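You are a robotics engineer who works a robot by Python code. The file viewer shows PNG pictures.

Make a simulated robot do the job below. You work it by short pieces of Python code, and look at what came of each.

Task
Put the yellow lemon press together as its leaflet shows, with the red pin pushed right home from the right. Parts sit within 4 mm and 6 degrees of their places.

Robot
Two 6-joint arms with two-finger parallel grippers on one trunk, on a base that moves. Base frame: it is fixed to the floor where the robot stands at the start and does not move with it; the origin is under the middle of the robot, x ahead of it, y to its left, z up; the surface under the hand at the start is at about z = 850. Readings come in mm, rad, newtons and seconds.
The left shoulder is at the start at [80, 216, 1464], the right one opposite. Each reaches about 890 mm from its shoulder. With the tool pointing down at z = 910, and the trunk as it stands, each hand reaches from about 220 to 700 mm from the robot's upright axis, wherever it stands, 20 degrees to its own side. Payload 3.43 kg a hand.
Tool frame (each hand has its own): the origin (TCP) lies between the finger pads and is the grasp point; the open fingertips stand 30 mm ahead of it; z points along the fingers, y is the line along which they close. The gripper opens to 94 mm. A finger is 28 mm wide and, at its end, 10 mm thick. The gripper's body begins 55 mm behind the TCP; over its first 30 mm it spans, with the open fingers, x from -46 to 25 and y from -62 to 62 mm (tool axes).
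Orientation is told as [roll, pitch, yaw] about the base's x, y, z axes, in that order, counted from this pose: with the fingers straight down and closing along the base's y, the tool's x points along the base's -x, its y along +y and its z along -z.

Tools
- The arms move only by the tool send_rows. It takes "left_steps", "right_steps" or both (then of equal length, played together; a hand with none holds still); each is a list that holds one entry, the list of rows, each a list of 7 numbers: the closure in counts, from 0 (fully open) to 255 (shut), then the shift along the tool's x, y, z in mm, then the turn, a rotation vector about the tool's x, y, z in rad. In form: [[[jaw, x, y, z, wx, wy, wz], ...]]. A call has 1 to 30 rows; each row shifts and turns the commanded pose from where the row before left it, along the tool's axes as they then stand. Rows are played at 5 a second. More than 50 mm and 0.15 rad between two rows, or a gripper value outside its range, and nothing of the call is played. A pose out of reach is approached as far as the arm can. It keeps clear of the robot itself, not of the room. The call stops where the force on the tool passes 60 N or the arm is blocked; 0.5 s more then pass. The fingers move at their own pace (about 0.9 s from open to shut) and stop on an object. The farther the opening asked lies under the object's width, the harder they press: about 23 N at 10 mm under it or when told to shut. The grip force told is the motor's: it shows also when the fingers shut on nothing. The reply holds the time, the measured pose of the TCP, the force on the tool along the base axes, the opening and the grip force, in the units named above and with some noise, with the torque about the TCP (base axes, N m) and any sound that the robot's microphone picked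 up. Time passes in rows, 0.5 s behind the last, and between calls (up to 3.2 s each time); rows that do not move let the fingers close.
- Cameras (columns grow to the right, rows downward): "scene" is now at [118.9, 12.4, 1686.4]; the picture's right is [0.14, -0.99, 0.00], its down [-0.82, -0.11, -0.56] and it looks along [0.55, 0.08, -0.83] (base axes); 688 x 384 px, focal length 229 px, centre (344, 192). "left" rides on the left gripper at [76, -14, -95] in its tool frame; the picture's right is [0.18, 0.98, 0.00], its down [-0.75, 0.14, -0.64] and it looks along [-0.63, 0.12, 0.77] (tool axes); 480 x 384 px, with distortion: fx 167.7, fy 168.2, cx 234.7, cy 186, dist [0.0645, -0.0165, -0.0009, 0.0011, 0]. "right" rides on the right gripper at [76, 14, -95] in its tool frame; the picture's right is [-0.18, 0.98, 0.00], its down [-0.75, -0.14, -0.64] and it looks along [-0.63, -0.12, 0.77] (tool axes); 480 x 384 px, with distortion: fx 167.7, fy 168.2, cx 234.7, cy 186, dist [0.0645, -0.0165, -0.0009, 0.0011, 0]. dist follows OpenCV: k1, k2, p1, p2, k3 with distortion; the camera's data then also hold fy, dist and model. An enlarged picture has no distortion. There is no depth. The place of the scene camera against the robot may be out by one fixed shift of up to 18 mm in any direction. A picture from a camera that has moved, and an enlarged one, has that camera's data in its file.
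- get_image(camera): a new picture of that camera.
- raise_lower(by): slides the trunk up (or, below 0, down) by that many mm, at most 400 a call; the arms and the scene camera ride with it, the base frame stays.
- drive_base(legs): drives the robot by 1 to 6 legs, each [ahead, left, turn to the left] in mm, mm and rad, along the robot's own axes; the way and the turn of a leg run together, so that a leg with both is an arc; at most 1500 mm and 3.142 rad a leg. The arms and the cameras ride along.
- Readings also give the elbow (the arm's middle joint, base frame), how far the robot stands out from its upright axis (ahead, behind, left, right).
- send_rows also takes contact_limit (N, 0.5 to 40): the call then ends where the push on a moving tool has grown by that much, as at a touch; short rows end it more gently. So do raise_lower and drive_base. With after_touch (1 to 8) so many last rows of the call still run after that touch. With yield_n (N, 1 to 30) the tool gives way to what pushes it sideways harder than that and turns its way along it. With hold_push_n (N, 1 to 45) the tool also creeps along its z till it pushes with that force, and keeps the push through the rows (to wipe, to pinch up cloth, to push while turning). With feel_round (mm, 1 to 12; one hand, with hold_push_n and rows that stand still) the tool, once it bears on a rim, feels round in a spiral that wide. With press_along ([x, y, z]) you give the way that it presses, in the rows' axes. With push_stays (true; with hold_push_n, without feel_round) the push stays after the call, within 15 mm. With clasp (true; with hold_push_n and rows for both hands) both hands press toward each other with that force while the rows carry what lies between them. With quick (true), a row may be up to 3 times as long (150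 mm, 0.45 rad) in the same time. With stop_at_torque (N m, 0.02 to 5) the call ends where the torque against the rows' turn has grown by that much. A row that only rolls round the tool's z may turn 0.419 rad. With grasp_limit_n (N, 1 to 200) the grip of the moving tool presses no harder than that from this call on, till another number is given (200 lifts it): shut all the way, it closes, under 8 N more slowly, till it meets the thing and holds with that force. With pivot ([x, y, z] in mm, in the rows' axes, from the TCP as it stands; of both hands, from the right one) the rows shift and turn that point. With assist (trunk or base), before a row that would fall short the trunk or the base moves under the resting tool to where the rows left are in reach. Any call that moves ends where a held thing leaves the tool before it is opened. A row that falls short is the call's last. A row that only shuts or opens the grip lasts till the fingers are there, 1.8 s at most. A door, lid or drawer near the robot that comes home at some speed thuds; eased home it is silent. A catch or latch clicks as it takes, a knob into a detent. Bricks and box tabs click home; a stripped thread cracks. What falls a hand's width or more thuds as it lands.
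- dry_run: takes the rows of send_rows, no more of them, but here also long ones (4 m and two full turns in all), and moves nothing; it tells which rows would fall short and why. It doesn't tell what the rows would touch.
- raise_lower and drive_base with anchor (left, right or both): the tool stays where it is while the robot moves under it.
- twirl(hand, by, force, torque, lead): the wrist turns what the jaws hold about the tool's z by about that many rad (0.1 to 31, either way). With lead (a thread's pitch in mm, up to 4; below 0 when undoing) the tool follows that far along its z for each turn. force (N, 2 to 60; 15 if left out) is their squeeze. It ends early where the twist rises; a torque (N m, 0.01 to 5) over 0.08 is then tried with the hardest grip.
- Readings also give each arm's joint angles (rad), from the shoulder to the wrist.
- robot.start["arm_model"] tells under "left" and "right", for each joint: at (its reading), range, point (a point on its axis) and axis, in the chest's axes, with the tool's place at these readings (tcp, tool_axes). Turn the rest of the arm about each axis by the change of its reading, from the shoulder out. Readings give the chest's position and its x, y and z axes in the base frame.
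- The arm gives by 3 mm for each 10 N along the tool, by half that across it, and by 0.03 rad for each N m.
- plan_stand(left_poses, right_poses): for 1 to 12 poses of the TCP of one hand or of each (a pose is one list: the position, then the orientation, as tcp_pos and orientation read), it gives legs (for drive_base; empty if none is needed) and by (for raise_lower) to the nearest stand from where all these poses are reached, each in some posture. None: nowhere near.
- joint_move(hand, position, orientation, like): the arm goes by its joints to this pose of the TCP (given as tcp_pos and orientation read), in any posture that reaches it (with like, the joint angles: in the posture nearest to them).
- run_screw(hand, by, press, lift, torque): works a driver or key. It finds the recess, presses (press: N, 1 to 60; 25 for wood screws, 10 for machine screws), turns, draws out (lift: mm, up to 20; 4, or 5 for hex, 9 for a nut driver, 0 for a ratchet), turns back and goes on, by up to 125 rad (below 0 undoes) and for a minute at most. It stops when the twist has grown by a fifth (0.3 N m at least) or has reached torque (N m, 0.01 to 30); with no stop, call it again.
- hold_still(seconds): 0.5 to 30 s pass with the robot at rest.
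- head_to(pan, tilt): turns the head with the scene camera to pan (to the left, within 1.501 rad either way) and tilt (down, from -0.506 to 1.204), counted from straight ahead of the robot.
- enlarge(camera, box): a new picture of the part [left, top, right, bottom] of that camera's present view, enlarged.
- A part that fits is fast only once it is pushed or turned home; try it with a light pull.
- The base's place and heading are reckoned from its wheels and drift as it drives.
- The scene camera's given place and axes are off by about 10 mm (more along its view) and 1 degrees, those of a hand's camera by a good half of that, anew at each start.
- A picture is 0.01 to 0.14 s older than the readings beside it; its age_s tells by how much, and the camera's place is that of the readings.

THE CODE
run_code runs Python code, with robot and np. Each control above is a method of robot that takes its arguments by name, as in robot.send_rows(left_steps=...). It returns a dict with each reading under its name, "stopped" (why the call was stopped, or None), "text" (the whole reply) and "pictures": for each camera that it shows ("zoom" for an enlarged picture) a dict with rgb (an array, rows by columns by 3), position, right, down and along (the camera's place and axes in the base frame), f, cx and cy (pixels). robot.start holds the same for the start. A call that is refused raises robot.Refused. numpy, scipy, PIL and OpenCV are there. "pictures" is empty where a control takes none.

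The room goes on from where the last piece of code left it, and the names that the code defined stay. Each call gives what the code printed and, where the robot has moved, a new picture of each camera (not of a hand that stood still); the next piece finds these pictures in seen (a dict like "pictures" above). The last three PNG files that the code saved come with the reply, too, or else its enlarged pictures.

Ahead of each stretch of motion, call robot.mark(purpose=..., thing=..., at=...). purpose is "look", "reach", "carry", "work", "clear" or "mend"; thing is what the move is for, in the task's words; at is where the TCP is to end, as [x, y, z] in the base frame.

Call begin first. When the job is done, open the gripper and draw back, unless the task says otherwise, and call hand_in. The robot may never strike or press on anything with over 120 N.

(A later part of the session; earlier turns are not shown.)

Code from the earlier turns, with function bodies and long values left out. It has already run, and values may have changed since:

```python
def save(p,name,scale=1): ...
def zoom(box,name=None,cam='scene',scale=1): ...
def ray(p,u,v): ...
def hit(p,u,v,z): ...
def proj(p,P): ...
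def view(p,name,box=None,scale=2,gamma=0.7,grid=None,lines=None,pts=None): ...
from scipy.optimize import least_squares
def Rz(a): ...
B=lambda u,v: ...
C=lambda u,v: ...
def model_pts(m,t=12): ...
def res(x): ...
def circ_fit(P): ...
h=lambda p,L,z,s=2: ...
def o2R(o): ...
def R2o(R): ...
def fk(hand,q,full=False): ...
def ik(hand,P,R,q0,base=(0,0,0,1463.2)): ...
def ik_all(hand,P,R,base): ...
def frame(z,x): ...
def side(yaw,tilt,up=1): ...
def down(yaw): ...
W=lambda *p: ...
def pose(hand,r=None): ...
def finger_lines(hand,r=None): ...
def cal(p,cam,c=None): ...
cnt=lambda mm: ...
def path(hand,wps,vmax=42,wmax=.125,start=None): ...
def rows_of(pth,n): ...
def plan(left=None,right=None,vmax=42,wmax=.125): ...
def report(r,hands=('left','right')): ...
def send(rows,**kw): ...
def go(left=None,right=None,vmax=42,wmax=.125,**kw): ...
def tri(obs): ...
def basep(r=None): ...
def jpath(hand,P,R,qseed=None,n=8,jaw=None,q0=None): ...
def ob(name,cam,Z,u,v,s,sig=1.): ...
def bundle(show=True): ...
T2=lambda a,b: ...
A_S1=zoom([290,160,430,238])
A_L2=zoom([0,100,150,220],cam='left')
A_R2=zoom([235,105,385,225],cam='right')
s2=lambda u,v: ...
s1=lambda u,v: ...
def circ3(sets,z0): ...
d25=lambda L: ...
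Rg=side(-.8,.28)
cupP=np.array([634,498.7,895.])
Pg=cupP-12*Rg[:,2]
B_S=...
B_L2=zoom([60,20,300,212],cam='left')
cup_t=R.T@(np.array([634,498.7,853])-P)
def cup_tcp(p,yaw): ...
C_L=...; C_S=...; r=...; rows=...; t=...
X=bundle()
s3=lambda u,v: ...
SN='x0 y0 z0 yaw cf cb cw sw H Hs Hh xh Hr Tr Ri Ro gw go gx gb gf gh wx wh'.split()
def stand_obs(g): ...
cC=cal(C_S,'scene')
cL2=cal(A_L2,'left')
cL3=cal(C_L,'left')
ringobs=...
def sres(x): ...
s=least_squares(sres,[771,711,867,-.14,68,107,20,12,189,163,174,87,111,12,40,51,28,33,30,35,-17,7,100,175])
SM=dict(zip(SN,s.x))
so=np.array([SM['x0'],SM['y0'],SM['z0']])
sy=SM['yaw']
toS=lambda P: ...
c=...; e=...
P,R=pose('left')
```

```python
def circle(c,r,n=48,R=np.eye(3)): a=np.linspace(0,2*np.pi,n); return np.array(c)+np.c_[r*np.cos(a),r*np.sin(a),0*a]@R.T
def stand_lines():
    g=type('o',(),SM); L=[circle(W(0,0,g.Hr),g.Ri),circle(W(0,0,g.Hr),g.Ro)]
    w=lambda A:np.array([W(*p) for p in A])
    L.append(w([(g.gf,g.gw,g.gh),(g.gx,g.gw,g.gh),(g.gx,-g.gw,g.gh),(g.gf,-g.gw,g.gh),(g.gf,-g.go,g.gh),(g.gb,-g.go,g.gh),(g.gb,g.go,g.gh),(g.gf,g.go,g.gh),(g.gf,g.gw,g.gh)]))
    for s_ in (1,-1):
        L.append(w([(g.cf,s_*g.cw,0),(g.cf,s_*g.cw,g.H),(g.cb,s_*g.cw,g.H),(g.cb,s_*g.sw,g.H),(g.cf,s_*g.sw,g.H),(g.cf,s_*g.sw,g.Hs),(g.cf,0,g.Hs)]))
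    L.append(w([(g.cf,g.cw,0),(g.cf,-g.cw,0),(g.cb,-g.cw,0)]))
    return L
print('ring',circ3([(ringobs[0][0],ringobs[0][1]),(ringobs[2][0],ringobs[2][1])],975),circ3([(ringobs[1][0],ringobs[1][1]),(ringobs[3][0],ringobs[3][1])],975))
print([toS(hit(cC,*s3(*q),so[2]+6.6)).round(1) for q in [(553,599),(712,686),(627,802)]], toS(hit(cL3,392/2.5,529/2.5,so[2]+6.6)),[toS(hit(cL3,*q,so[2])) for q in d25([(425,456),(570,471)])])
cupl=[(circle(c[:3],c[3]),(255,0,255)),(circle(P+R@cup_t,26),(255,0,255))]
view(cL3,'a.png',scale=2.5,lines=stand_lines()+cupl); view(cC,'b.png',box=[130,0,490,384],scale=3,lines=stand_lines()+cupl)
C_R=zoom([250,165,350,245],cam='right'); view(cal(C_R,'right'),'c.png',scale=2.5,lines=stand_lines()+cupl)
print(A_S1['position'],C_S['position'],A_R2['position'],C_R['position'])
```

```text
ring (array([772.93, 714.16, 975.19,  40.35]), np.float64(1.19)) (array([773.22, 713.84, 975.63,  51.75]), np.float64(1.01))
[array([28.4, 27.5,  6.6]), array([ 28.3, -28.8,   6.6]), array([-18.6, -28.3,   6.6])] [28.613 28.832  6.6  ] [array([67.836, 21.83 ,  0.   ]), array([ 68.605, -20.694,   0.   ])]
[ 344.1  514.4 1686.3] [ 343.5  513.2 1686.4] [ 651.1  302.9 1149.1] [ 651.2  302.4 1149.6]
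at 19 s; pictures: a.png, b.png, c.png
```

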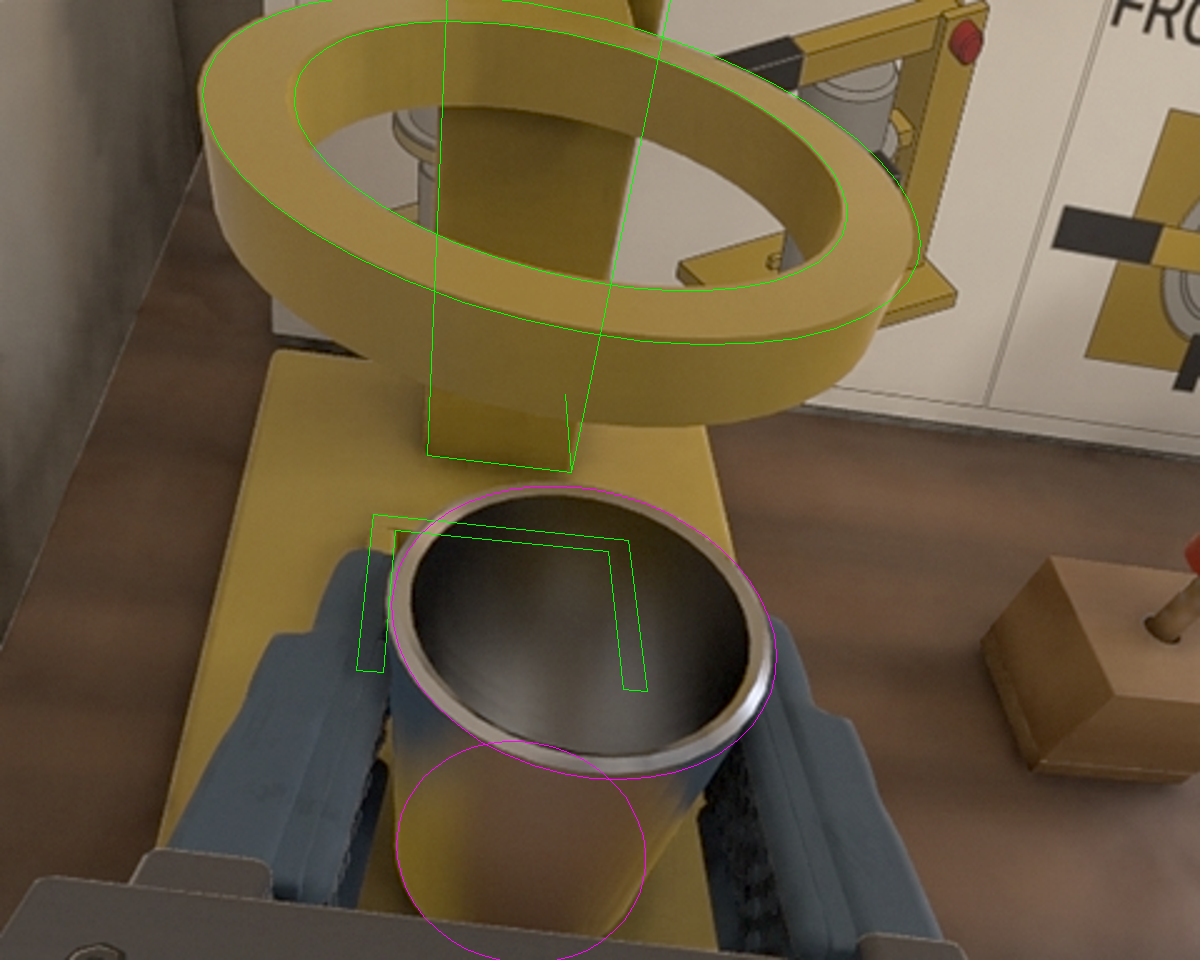

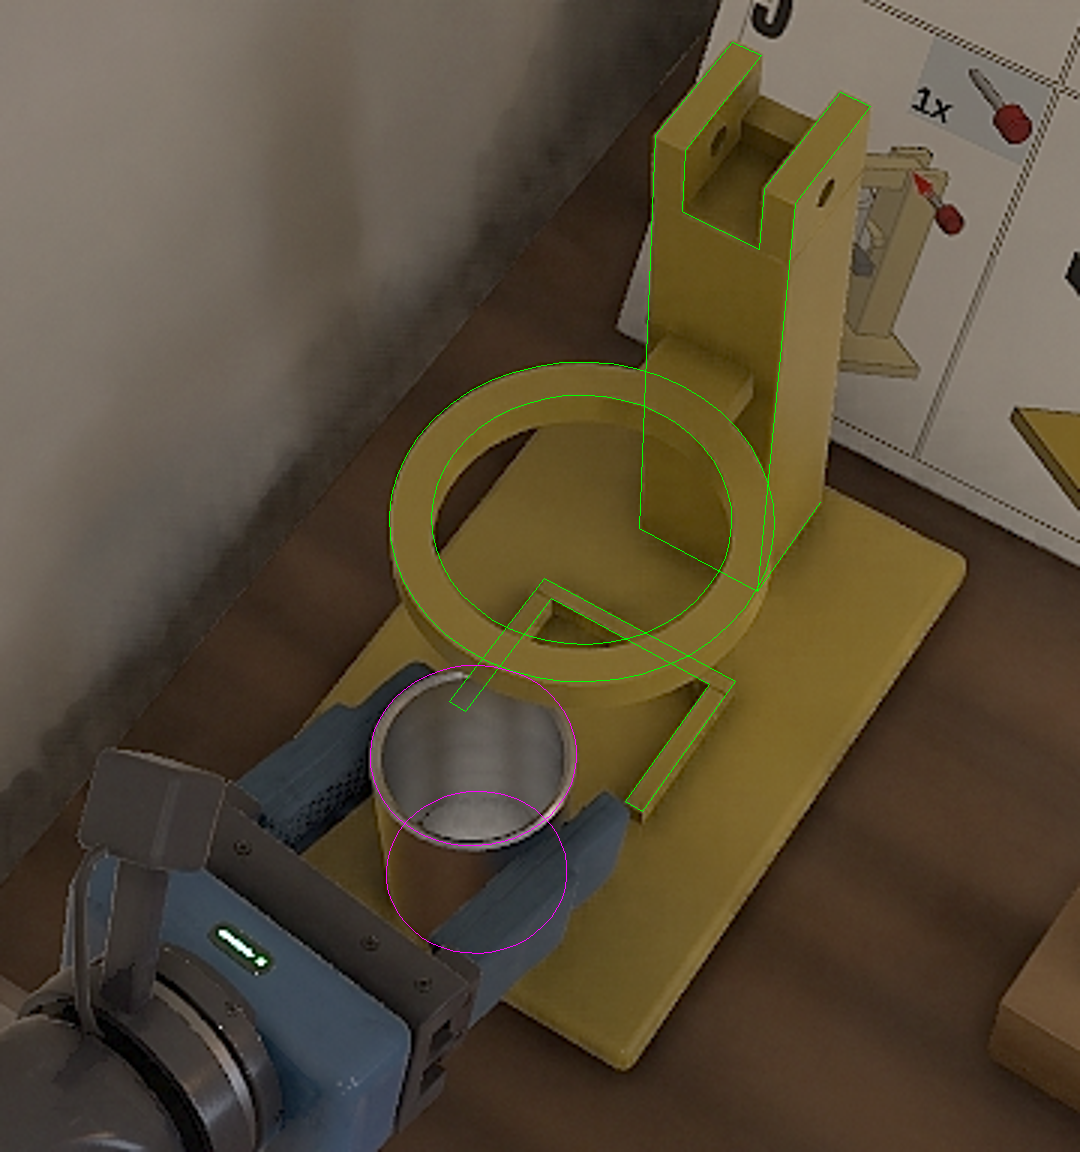

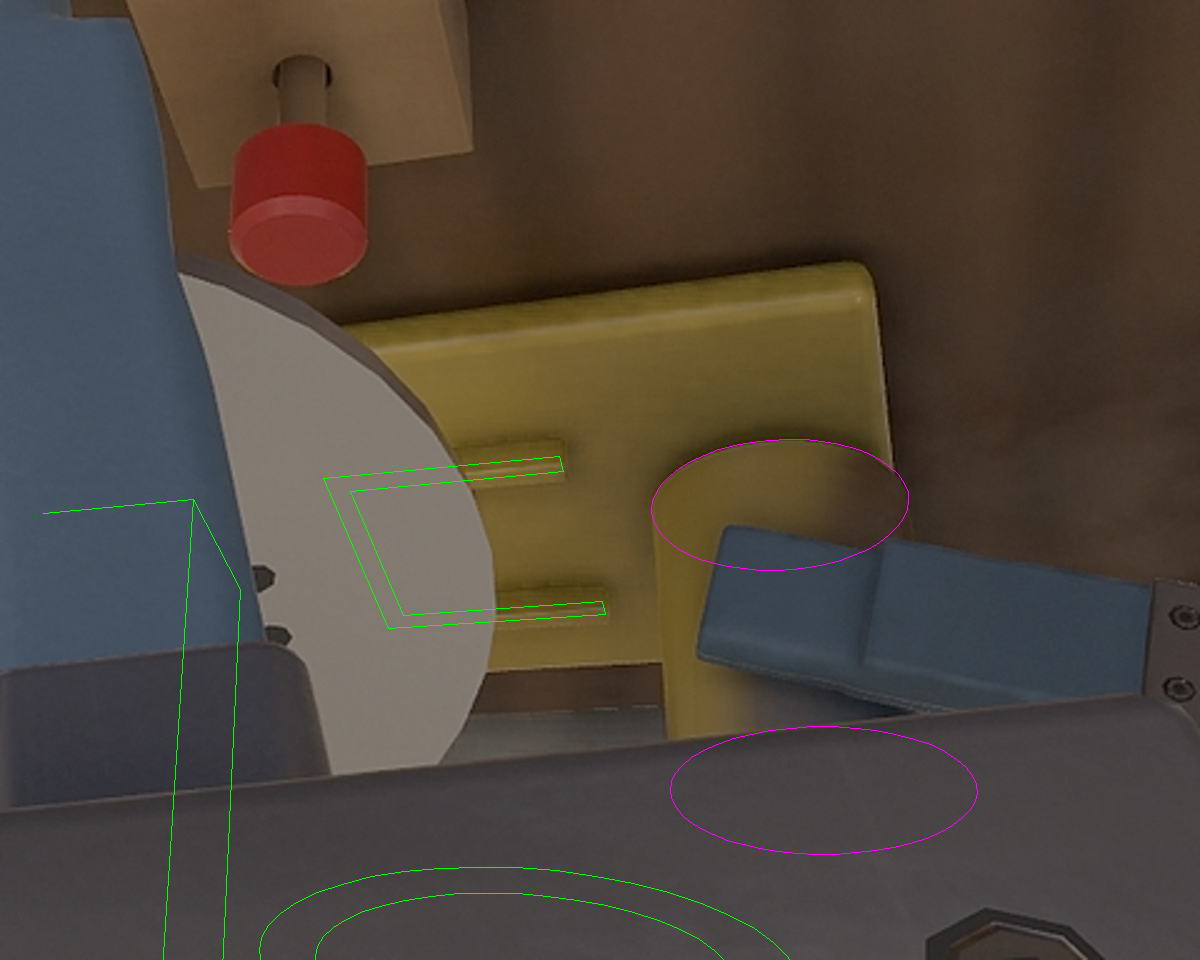

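```python
wp=[cup_tcp(W(-42,0,2.5),-.25),cup_tcp(W(-6,0,2),-.25),cup_tcp(W(1,0,0),-.25)]
r=go(left=wp,vmax=5,contact_limit=4); r8=r
P,R=pose('left'); print('by hand',toS(P+R@cup_t))
D_L=zoom([120,90,360,282],cam='left'); view(cal(D_L,'left'),'a.png',scale=2.5,grid=40)
D_S=zoom([280,156,430,240]); view(cal(D_S,'scene'),'b.png',box=[130,0,490,384],scale=3)
D_R=zoom([250,165,350,245],cam='right'); view(cal(D_R,'right'),'c.png',scale=2.5)
```

```text
stopped: None | t 22.1 | chest [232.6, 465.7, 1463.8]
left [764.8, 717.4, 916.0] [0.009, 1.29, 2.898] F [-0.2, -0.6, 0.2] T [-0.02, -0.02, 0.02] open 56.0 23.3 q [-0.087, 0.016, 0.0, 1.253, 1.548, -0.447, 1.459]
left joints allow a turn about the tool's z of [4.363, -1.571]
by hand [1.884 0.887 2.162]
at 22 s; pictures: scene, left, a.png, b.png, c.png
```

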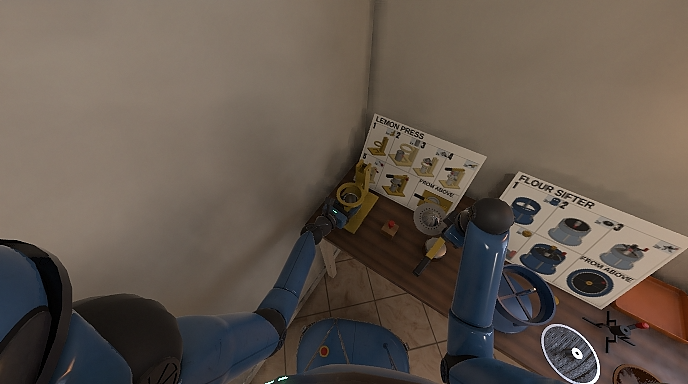

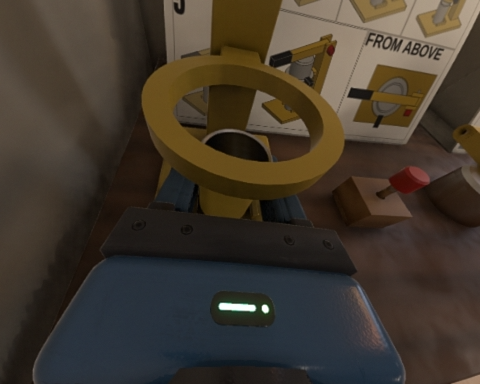

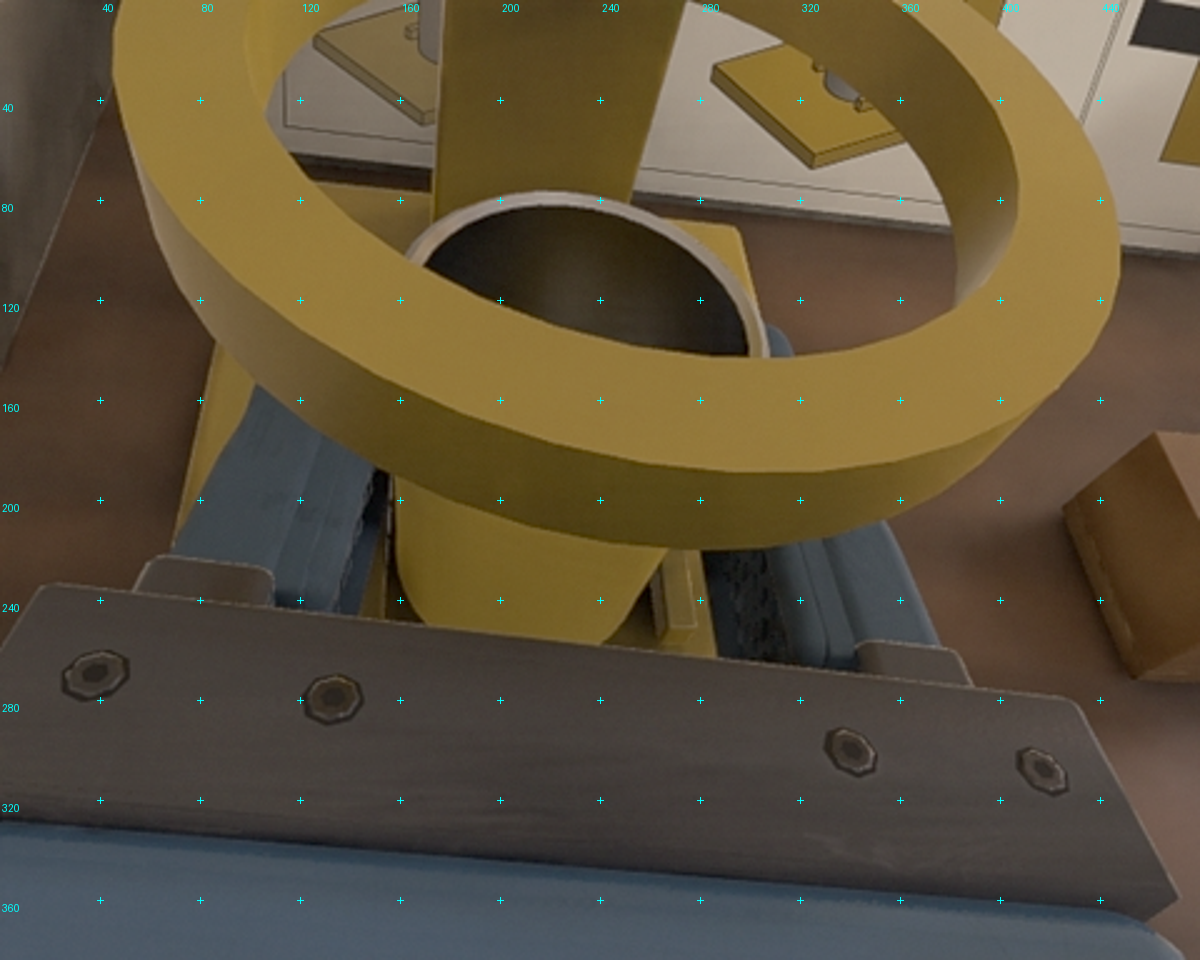

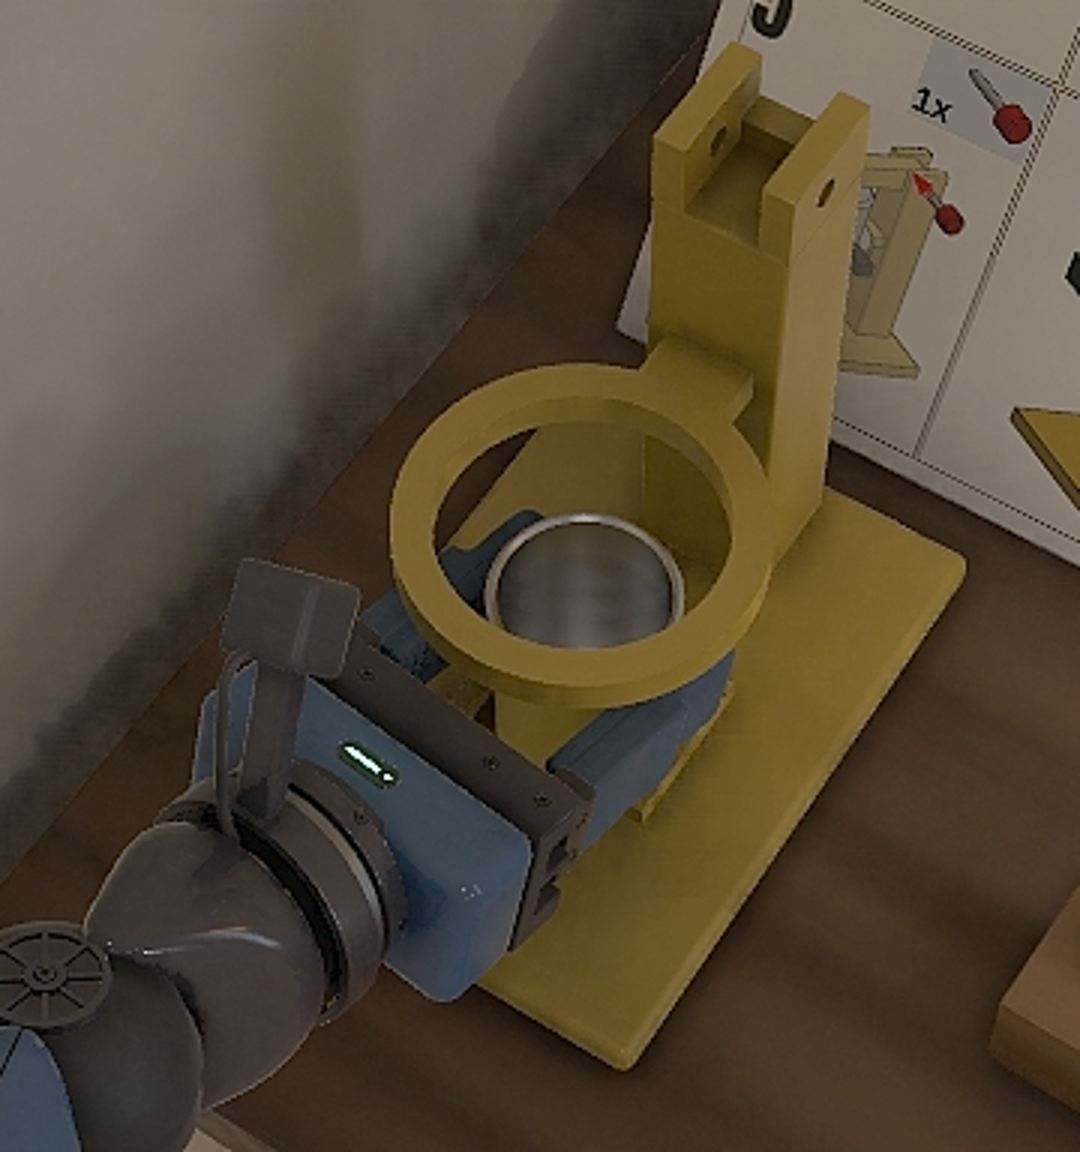

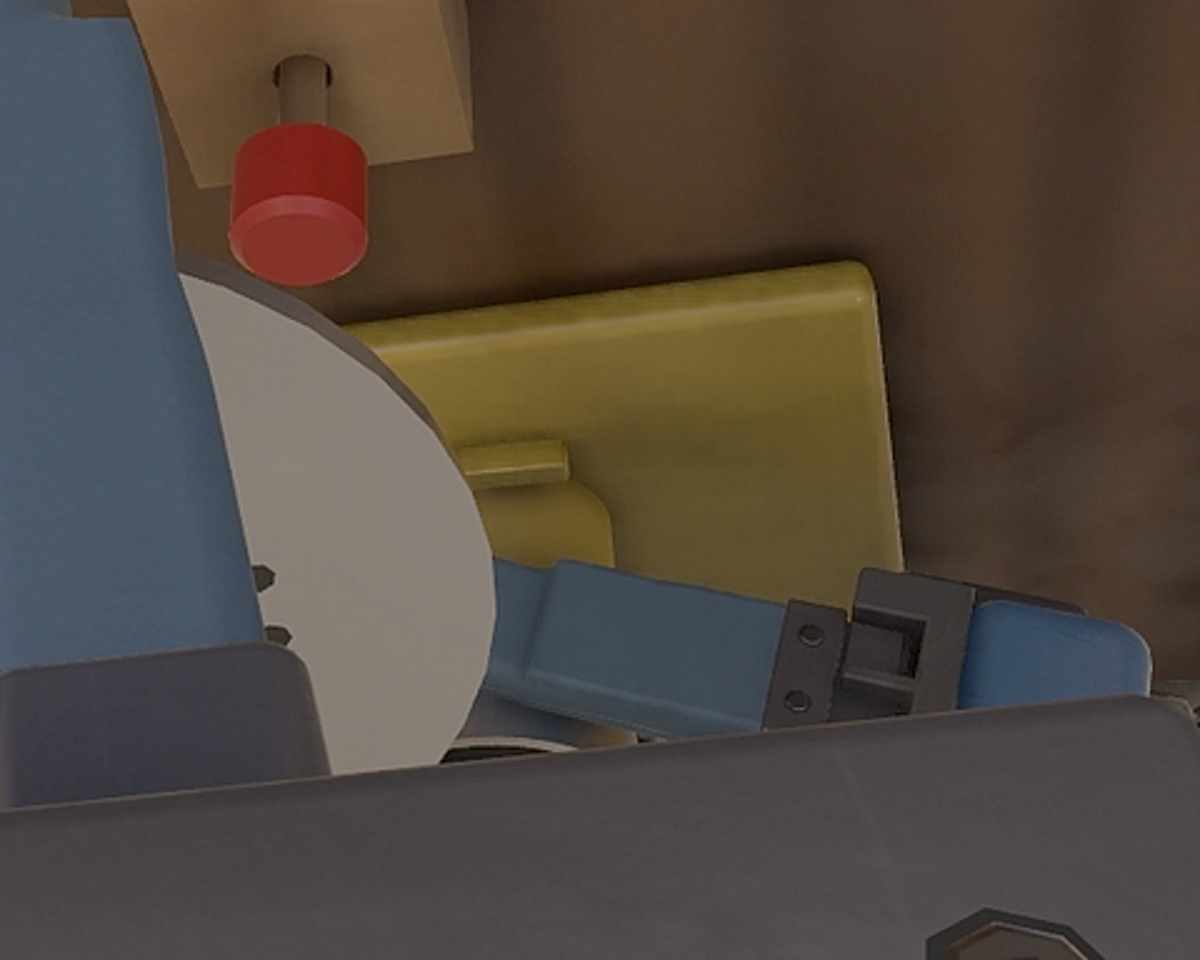

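```python
cD=cal(D_S,'scene'); cDL=cal(D_L,'left')
c,e=circ3([(cD,[s3(*q) for q in [(484,595),(505,543),(545,519),(590,513),(645,532),(676,566),(685,605)]]),(cDL,d25([(405,255),(460,208),(550,190),(660,216),(730,268),(768,345)]))],940); print(c,e,toS(c[:3]))
rin_D=d25([(245,50),(275,135),(340,215),(450,285),(600,342),(750,357),(900,332),(985,275),(1019,190),(990,95),(930,25)])
c,e=circ3([(cD,ringobs[0][1]),(cDL,rin_D)],975); print(c,e,toS(c[:3]))
P,R=pose('left')
r=go(left=[(P+[0,0,-5],R)],vmax=1.6,contact_limit=2.5); r9=r
P,R=pose('left'); print('by hand',toS(P+R@cup_t))
```

```text
[773.39 713.37 937.52  27.49] 0.65 [ 0.444 -0.6   71.671]
[772.74 713.44 976.12  40.3 ] 1.05 [ -0.209  -0.622 110.271]
stopped: stopped in row 2 (left hand): the force on the tool changed by as much as was asked; the commanded pose now lies on the row's line, as far along as the tool got | t 23.0 | chest [232.5, 465.7, 1463.8]
left [764.9, 717.4, 916.0] [0.011, 1.29, 2.9] F [-0.5, -0.6, 2.6] T [-0.03, -0.02, -0.02] open 56.0 22.8 q [-0.087, 0.016, 0.0, 1.251, 1.55, -0.447, 1.459]
left joints allow a turn about the tool's z of [4.363, -1.571]
stopped in row 2 (left hand) the force on the tool changed by as much as was asked; the commanded pose now lies on the row's line, as far along as the tool got
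by hand [1.981 0.875 2.162]
at 23 s; pictures: scene
```

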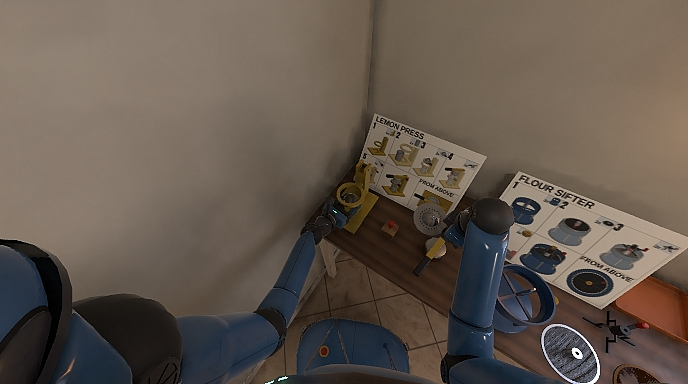

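```python
so=np.array([772.8,713.5,866.6])
P,R=pose('left'); Pb=np.array([550,765,1010.])
robot.mark(purpose='clear',thing='cup of the lemon press',at=Pb.tolist())
r=send({'left_steps':[[[cnt(80),0,0,0,0,0,0]]]})
Rcone=down(sy+np.pi/2); cone_t=np.array([-67.9,-.5,23])
cone_tcp=lambda z,dx=0,dy=0: W(dx,dy,z)-Rcone@cone_t
rows=plan(left=[(P-70*R[:,2],R),(P-130*R[:,2]+[0,0,12],side(-.23,.17)),(Pb,side(-.2,0))],right=[(cone_tcp(168,0,-50),Rcone),(cone_tcp(146),Rcone)],vmax=30)
t=robot.dry_run(**rows)['text']; print(t)
if 'every row' in t:
    robot.mark(purpose='carry',thing='cone strainer of the lemon press',at=cone_tcp(113).tolist())
    r=send(rows); r10=r
    E_L=zoom([160,20,320,148],cam='left'); view(cal(E_L,'left'),'a.png',scale=2.5,grid=40)
    E_S=zoom([280,156,430,240]); view(cal(E_S,'scene'),'b.png',box=[130,0,490,384],scale=3,grid=20)
    E_R=zoom([170,130,310,242],cam='right'); view(cal(E_R,'right'),'c.png',scale=2.5,grid=40)
```

```text
stopped: None | t 24.1 | chest [232.7, 465.7, 1463.8]
left [765.1, 717.4, 915.8] [0.014, 1.291, 2.901] F [0.6, -0.2, -0.1] T [0.04, -0.03, 0.04] open 80.2 0.0 q [-0.087, 0.017, 0.0, 1.251, 1.55, -0.445, 1.459]
left_mean force [-0.22, 0.2, 0.77]
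right_mean force [-0.2, 0.04, -1.27]
left joints allow a turn about the tool's z of [4.363, -1.571]
left hand would fall short: row 9, 10, 11 (row 9: the arm would meet the robot's body; short by 11.0 mm and 0.017 rad; the last pose is in reach with the trunk moved by -700.0 mm; with assist the robot looks for a place from which the rows are in reach)
right hand would fall short: row 2, 3, 4, 6 (row 2: joint 5 at its end (1 is at the shoulder); short by 18.0 mm and 0.035 rad; another posture of the arm reaches the last pose; with assist the robot looks for a place from which the rows are in reach)
at 24 s; pictures: scene, left
```

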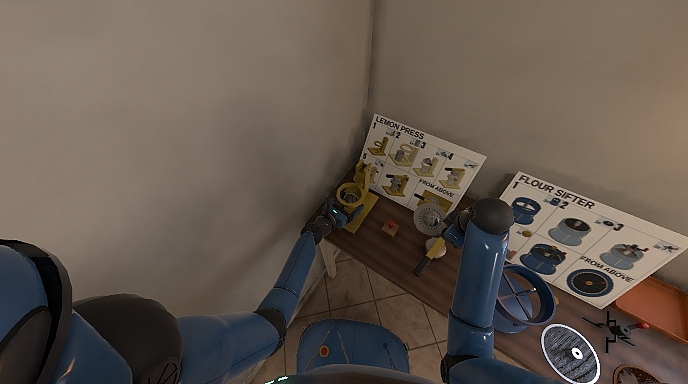

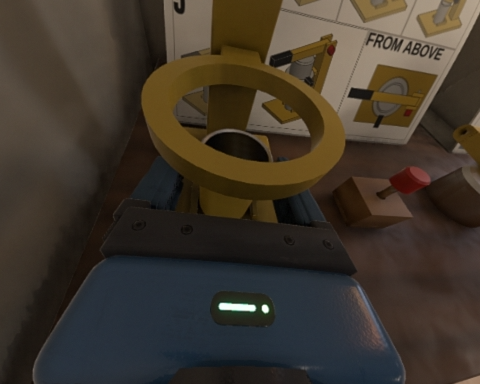

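```python
rw=jpath('right',cone_tcp(166,0,-45),Rcone,n=4)+[(cone_tcp(146),Rcone)]
print([toS(w[0]+w[1]@cone_t).round() for w in rw])
P,R=pose('left')
for Pb,yw in (([560,725,1005],-.22),([565,710,1005],-.2),([570,695,1005],-.2)):
    lw=[(P-70*R[:,2],R),(P-130*R[:,2]+[0,-8,12],side(-.23,.17)),(Pb,side(yw,0.03))]
    rows=plan(left=lw,right=rw,vmax=30); print(Pb,robot.dry_run(**rows)['text'],ik('left',Pb,side(yw,.03),r['left_joint angles'],basep()))
```

```text
goal q [-0.394  0.465  0.     1.548  0.    -2.007 -0.738] 1.89
[array([  22., -223.,  180.]), array([  26., -164.,  170.]), array([  19., -104.,  165.]), array([  1., -44., 165.]), array([  0.,   0., 146.])]
[560, 725, 1005] every row is in reach (array([ 0.277, -0.55 ,  0.   ,  1.836,  1.801, -0.824,  1.209]), np.float64(3.425480472151403e-13))
[565, 710, 1005] every row is in reach (array([ 0.138, -0.564,  0.   ,  1.843,  1.899, -0.679,  1.136]), np.float64(4.69905399344787e-12))
[570, 695, 1005] every row is in reach (array([ 0.017, -0.566,  0.   ,  1.844,  1.995, -0.571,  1.062]), np.float64(4.2215375510713257e-13))
at 24 s; pictures: scene
```

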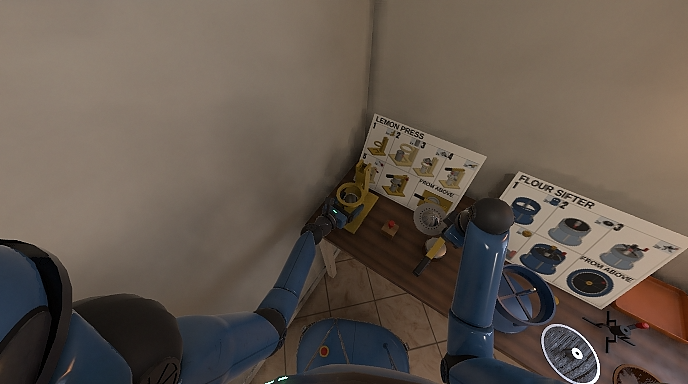

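```python
lw=[(P-70*R[:,2],R),(P-130*R[:,2]+[0,-8,12],side(-.23,.17)),([560,725,1005],side(-.22,0.03))]
robot.mark(purpose='carry',thing='cone strainer of the lemon press',at=cone_tcp(113).tolist())
r=go(left=lw,right=rw,vmax=30); r10=r
E_L=zoom([160,10,320,138],cam='left'); view(cal(E_L,'left'),'a.png',scale=2.5,grid=40)
E_S=zoom([280,156,430,240]); view(cal(E_S,'scene'),'b.png',box=[130,0,490,384],scale=3,grid=20)
E_R=zoom([170,130,310,242],cam='right'); view(cal(E_R,'right'),'c.png',scale=2.5,grid=40)
```

```text
stopped: None | t 26.8 | chest [232.6, 466.0, 1463.8]
left [560.4, 724.5, 1004.6] [0.013, 1.539, 2.939] F [-0.4, -0.6, 0.8] T [0.0, 0.01, -0.02] open 80.2 0.1 q [0.26, -0.559, 0.0, 1.841, 1.812, -0.803, 1.199]
right [761.8, 647.9, 1034.8] [0.001, 0.004, 1.432] F [-0.8, -0.2, -2.9] T [-0.12, -0.02, 0.01] open 17.6 22.8 q [-0.452, 0.543, 0.0, 1.356, 0.0, -1.901, -0.682]
left joints allow a turn about the tool's z of [4.189, -1.745]
right joints allow a turn about the tool's z of [3.665, -2.269]
at 27 s; pictures: scene, right, left, a.png, b.png, c.png
```

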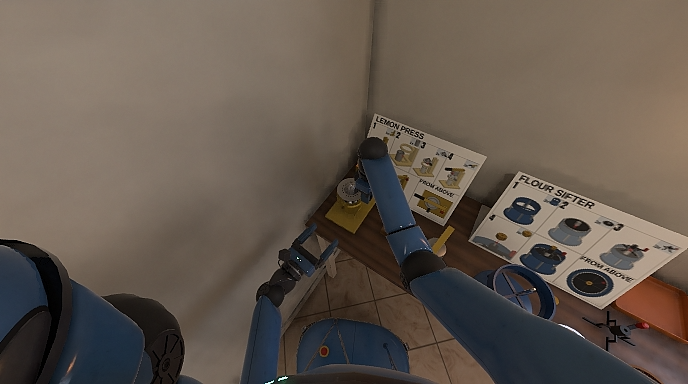

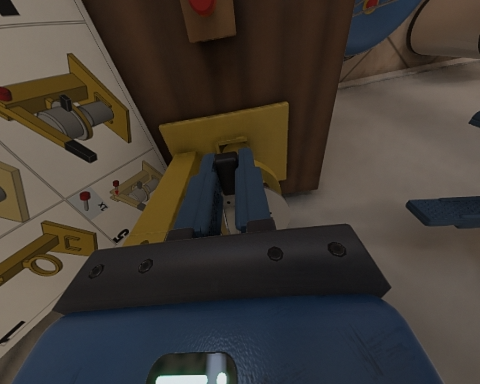

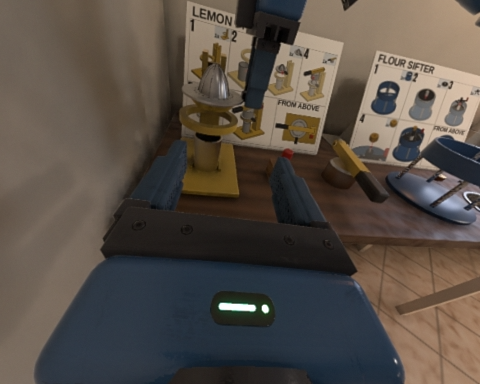

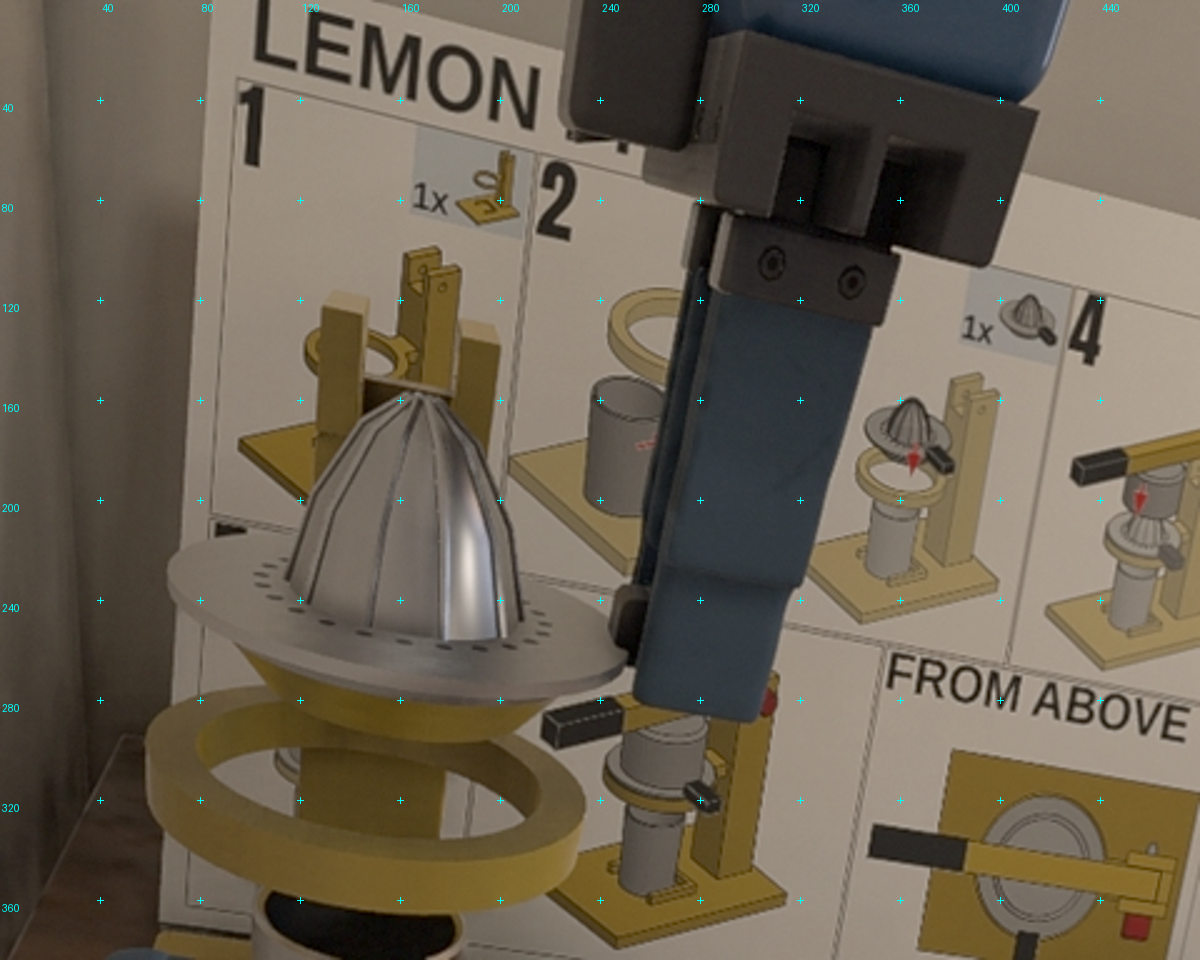

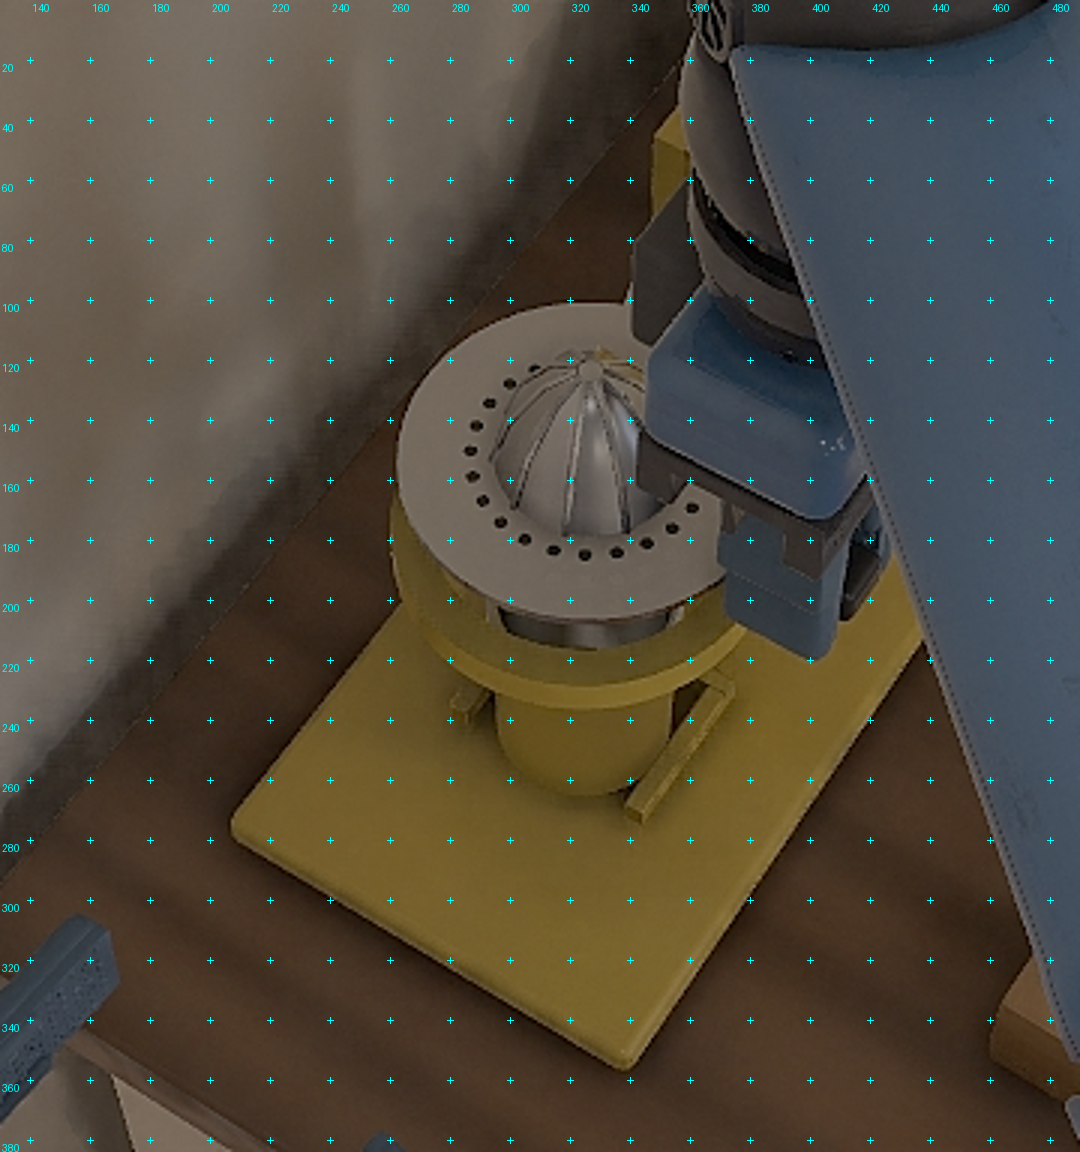

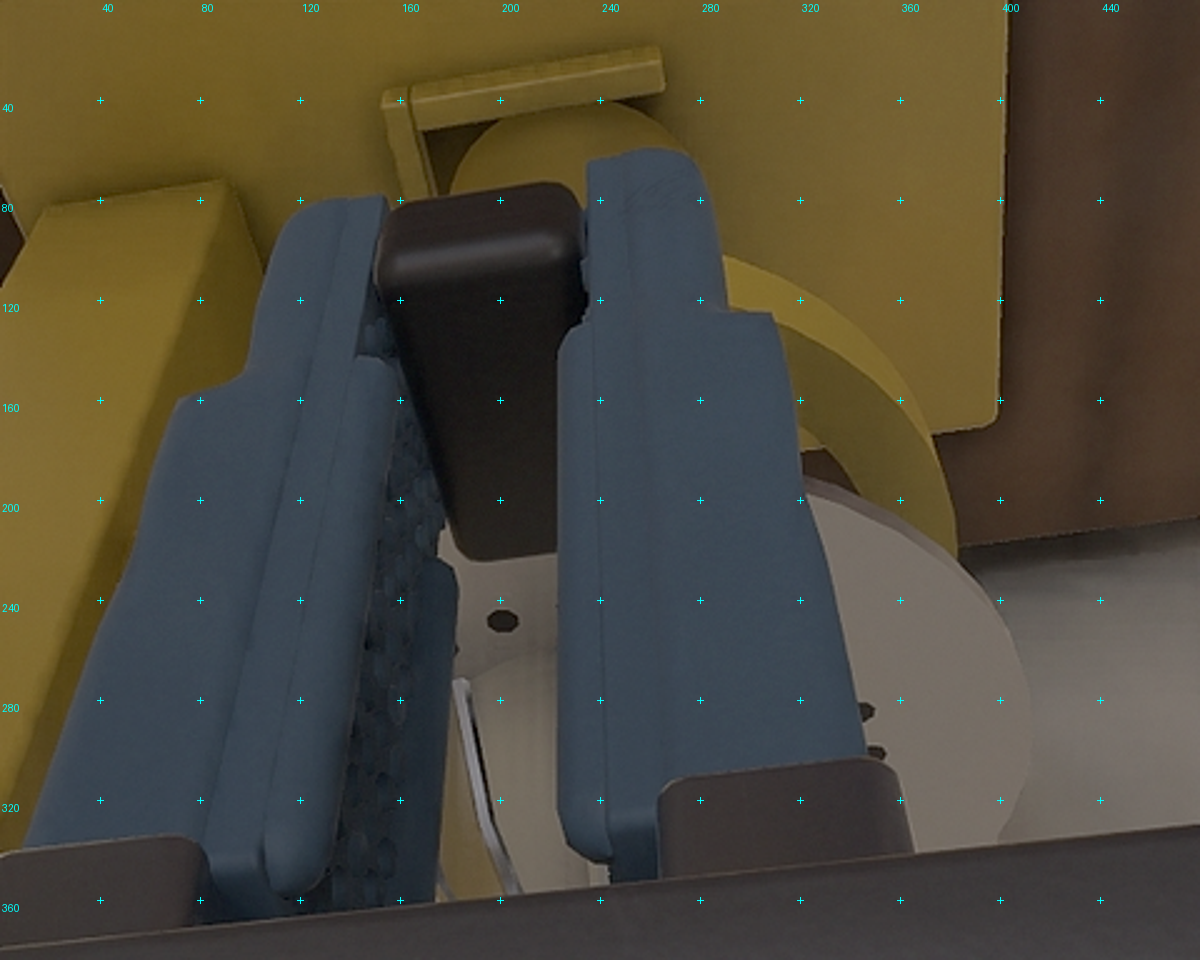

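```python
cE=cal(E_S,'scene'); cEL=cal(E_L,'left'); cER=cal(E_R,'right')
c,e=circ3([(cE,[s3(*q) for q in [(397,460),(430,368),(500,318),(580,302),(420,540),(490,598),(585,618),(660,607),(715,575)]]),(cEL,d25([(167,575),(200,546),(260,535),(200,618),(300,662),(420,688),(520,693),(590,680),(600,615),(550,588)]))],1012); print('disc',c,e,toS(c[:3]))
c2,e=circ3([(cE,[s3(*q) for q in [(390,520),(740,622),(670,672),(588,687),(490,664),(420,605)]]),(cC,ringobs[1][1]),(cEL,d25([(146,745),(180,704),(250,687),(180,798),(280,843),(400,866),(500,864),(565,840),(586,805),(560,755)]))],975); print('ring',c2,e,toS(c2[:3]))
tp=tri([(cE,s3(591,370)),(cEL,(420/2.5,394/2.5))]); print('tip',toS(tp[0]),tp[1])
P,R=pose('right'); print('by hand',toS(P+R@cone_t))
print('cup bottom',circ_fit([toS(hit(cE,*s3(*q),868)) for q in [(497,730),(515,765),(550,789),(590,796),(625,788),(668,730)]]))
print('fork tops',[ (toS(tri([(cC,s3(*a)),(cEL,np.array(b)/2.5)])[0]).round(1)) for a,b in [((653,136),(322,307)),((684,151),(364,313)),((763,190),(459,337)),((794,205),(501,344))]])
print('right cam guide',[toS(hit(cER,*q,874)).round(1) for q in d25([(382,104),(418,132),(666,90),(663,62)])])
```

```text
disc [ 767.67  711.42 1013.48   49.97] 1.24 [ -4.788  -2.777 146.88 ]
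ring [772.34 713.58 976.66  52.37] 1.09 [ -0.467   0.015 110.06 ]
tip [ -4.346  -2.62  184.649] [1.9, 1.9]
by hand [ -1.343   1.314 144.928]
cup bottom (array([-0.076, -0.96 ]), np.float64(25.49874669999864))
fork tops [array([ 65.7,  22. , 188.2]), array([ 65.2,  12.4, 188.8]), array([ 65.8, -10.6, 188. ]), array([ 65.3, -20.3, 188.6])]
right cam guide [array([ 31.3, -31.9,   7.4]), array([ 26. , -25.3,   7.4]), array([-20.8, -25.6,   7.4]), array([-20.9, -31. ,   7.4])]
at 27 s; pictures: none, as the robot has not moved
```

```python
def cfix(P,r_):
    P=np.array(P)[:,:2]; s=least_squares(lambda c:np.linalg.norm(P-c,axis=1)-r_,[0,0]); return s.x.round(1),s.fun.std().round(2)
for z in (1011.5,1013.5): print('disc',z,cfix([toS(hit(cER,*q,z)) for q in d25([(808,492),(900,530),(970,580),(1020,660),(1032,740),(1005,825)])],50))
for z in (975,977): print('ring',z,cfix([toS(hit(cER,*q,z)) for q in d25([(780,323),(820,343),(880,385),(930,440),(955,520)])],52),cfix([toS(hit(cER,*q,z)) for q in d25([(802,425),(830,452),(860,497)])],40.3))
ln=stand_lines()+[(circle(W(0,0,146.5),50),(255,0,255))]
view(cE,'a.png',box=[230,60,420,280],scale=5,lines=ln); view(cEL,'b.png',box=[30,100,330,384],scale=3.5,lines=ln); view(cER,'c.png',scale=2.5,lines=ln)
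```

```text
disc 1011.5 (array([-3.6, -1.2]), np.float64(0.16))
disc 1013.5 (array([-3. , -3.4]), np.float64(0.2))
ring 975 (array([-0.6,  2.4]), np.float64(0.21)) (array([-0.6,  1.2]), np.float64(0.02))
ring 977 (array([-0.3,  0.9]), np.float64(0.23)) (array([-0.4, -0.5]), np.float64(0.02))
at 27 s; pictures: a.png, b.png, c.png
```

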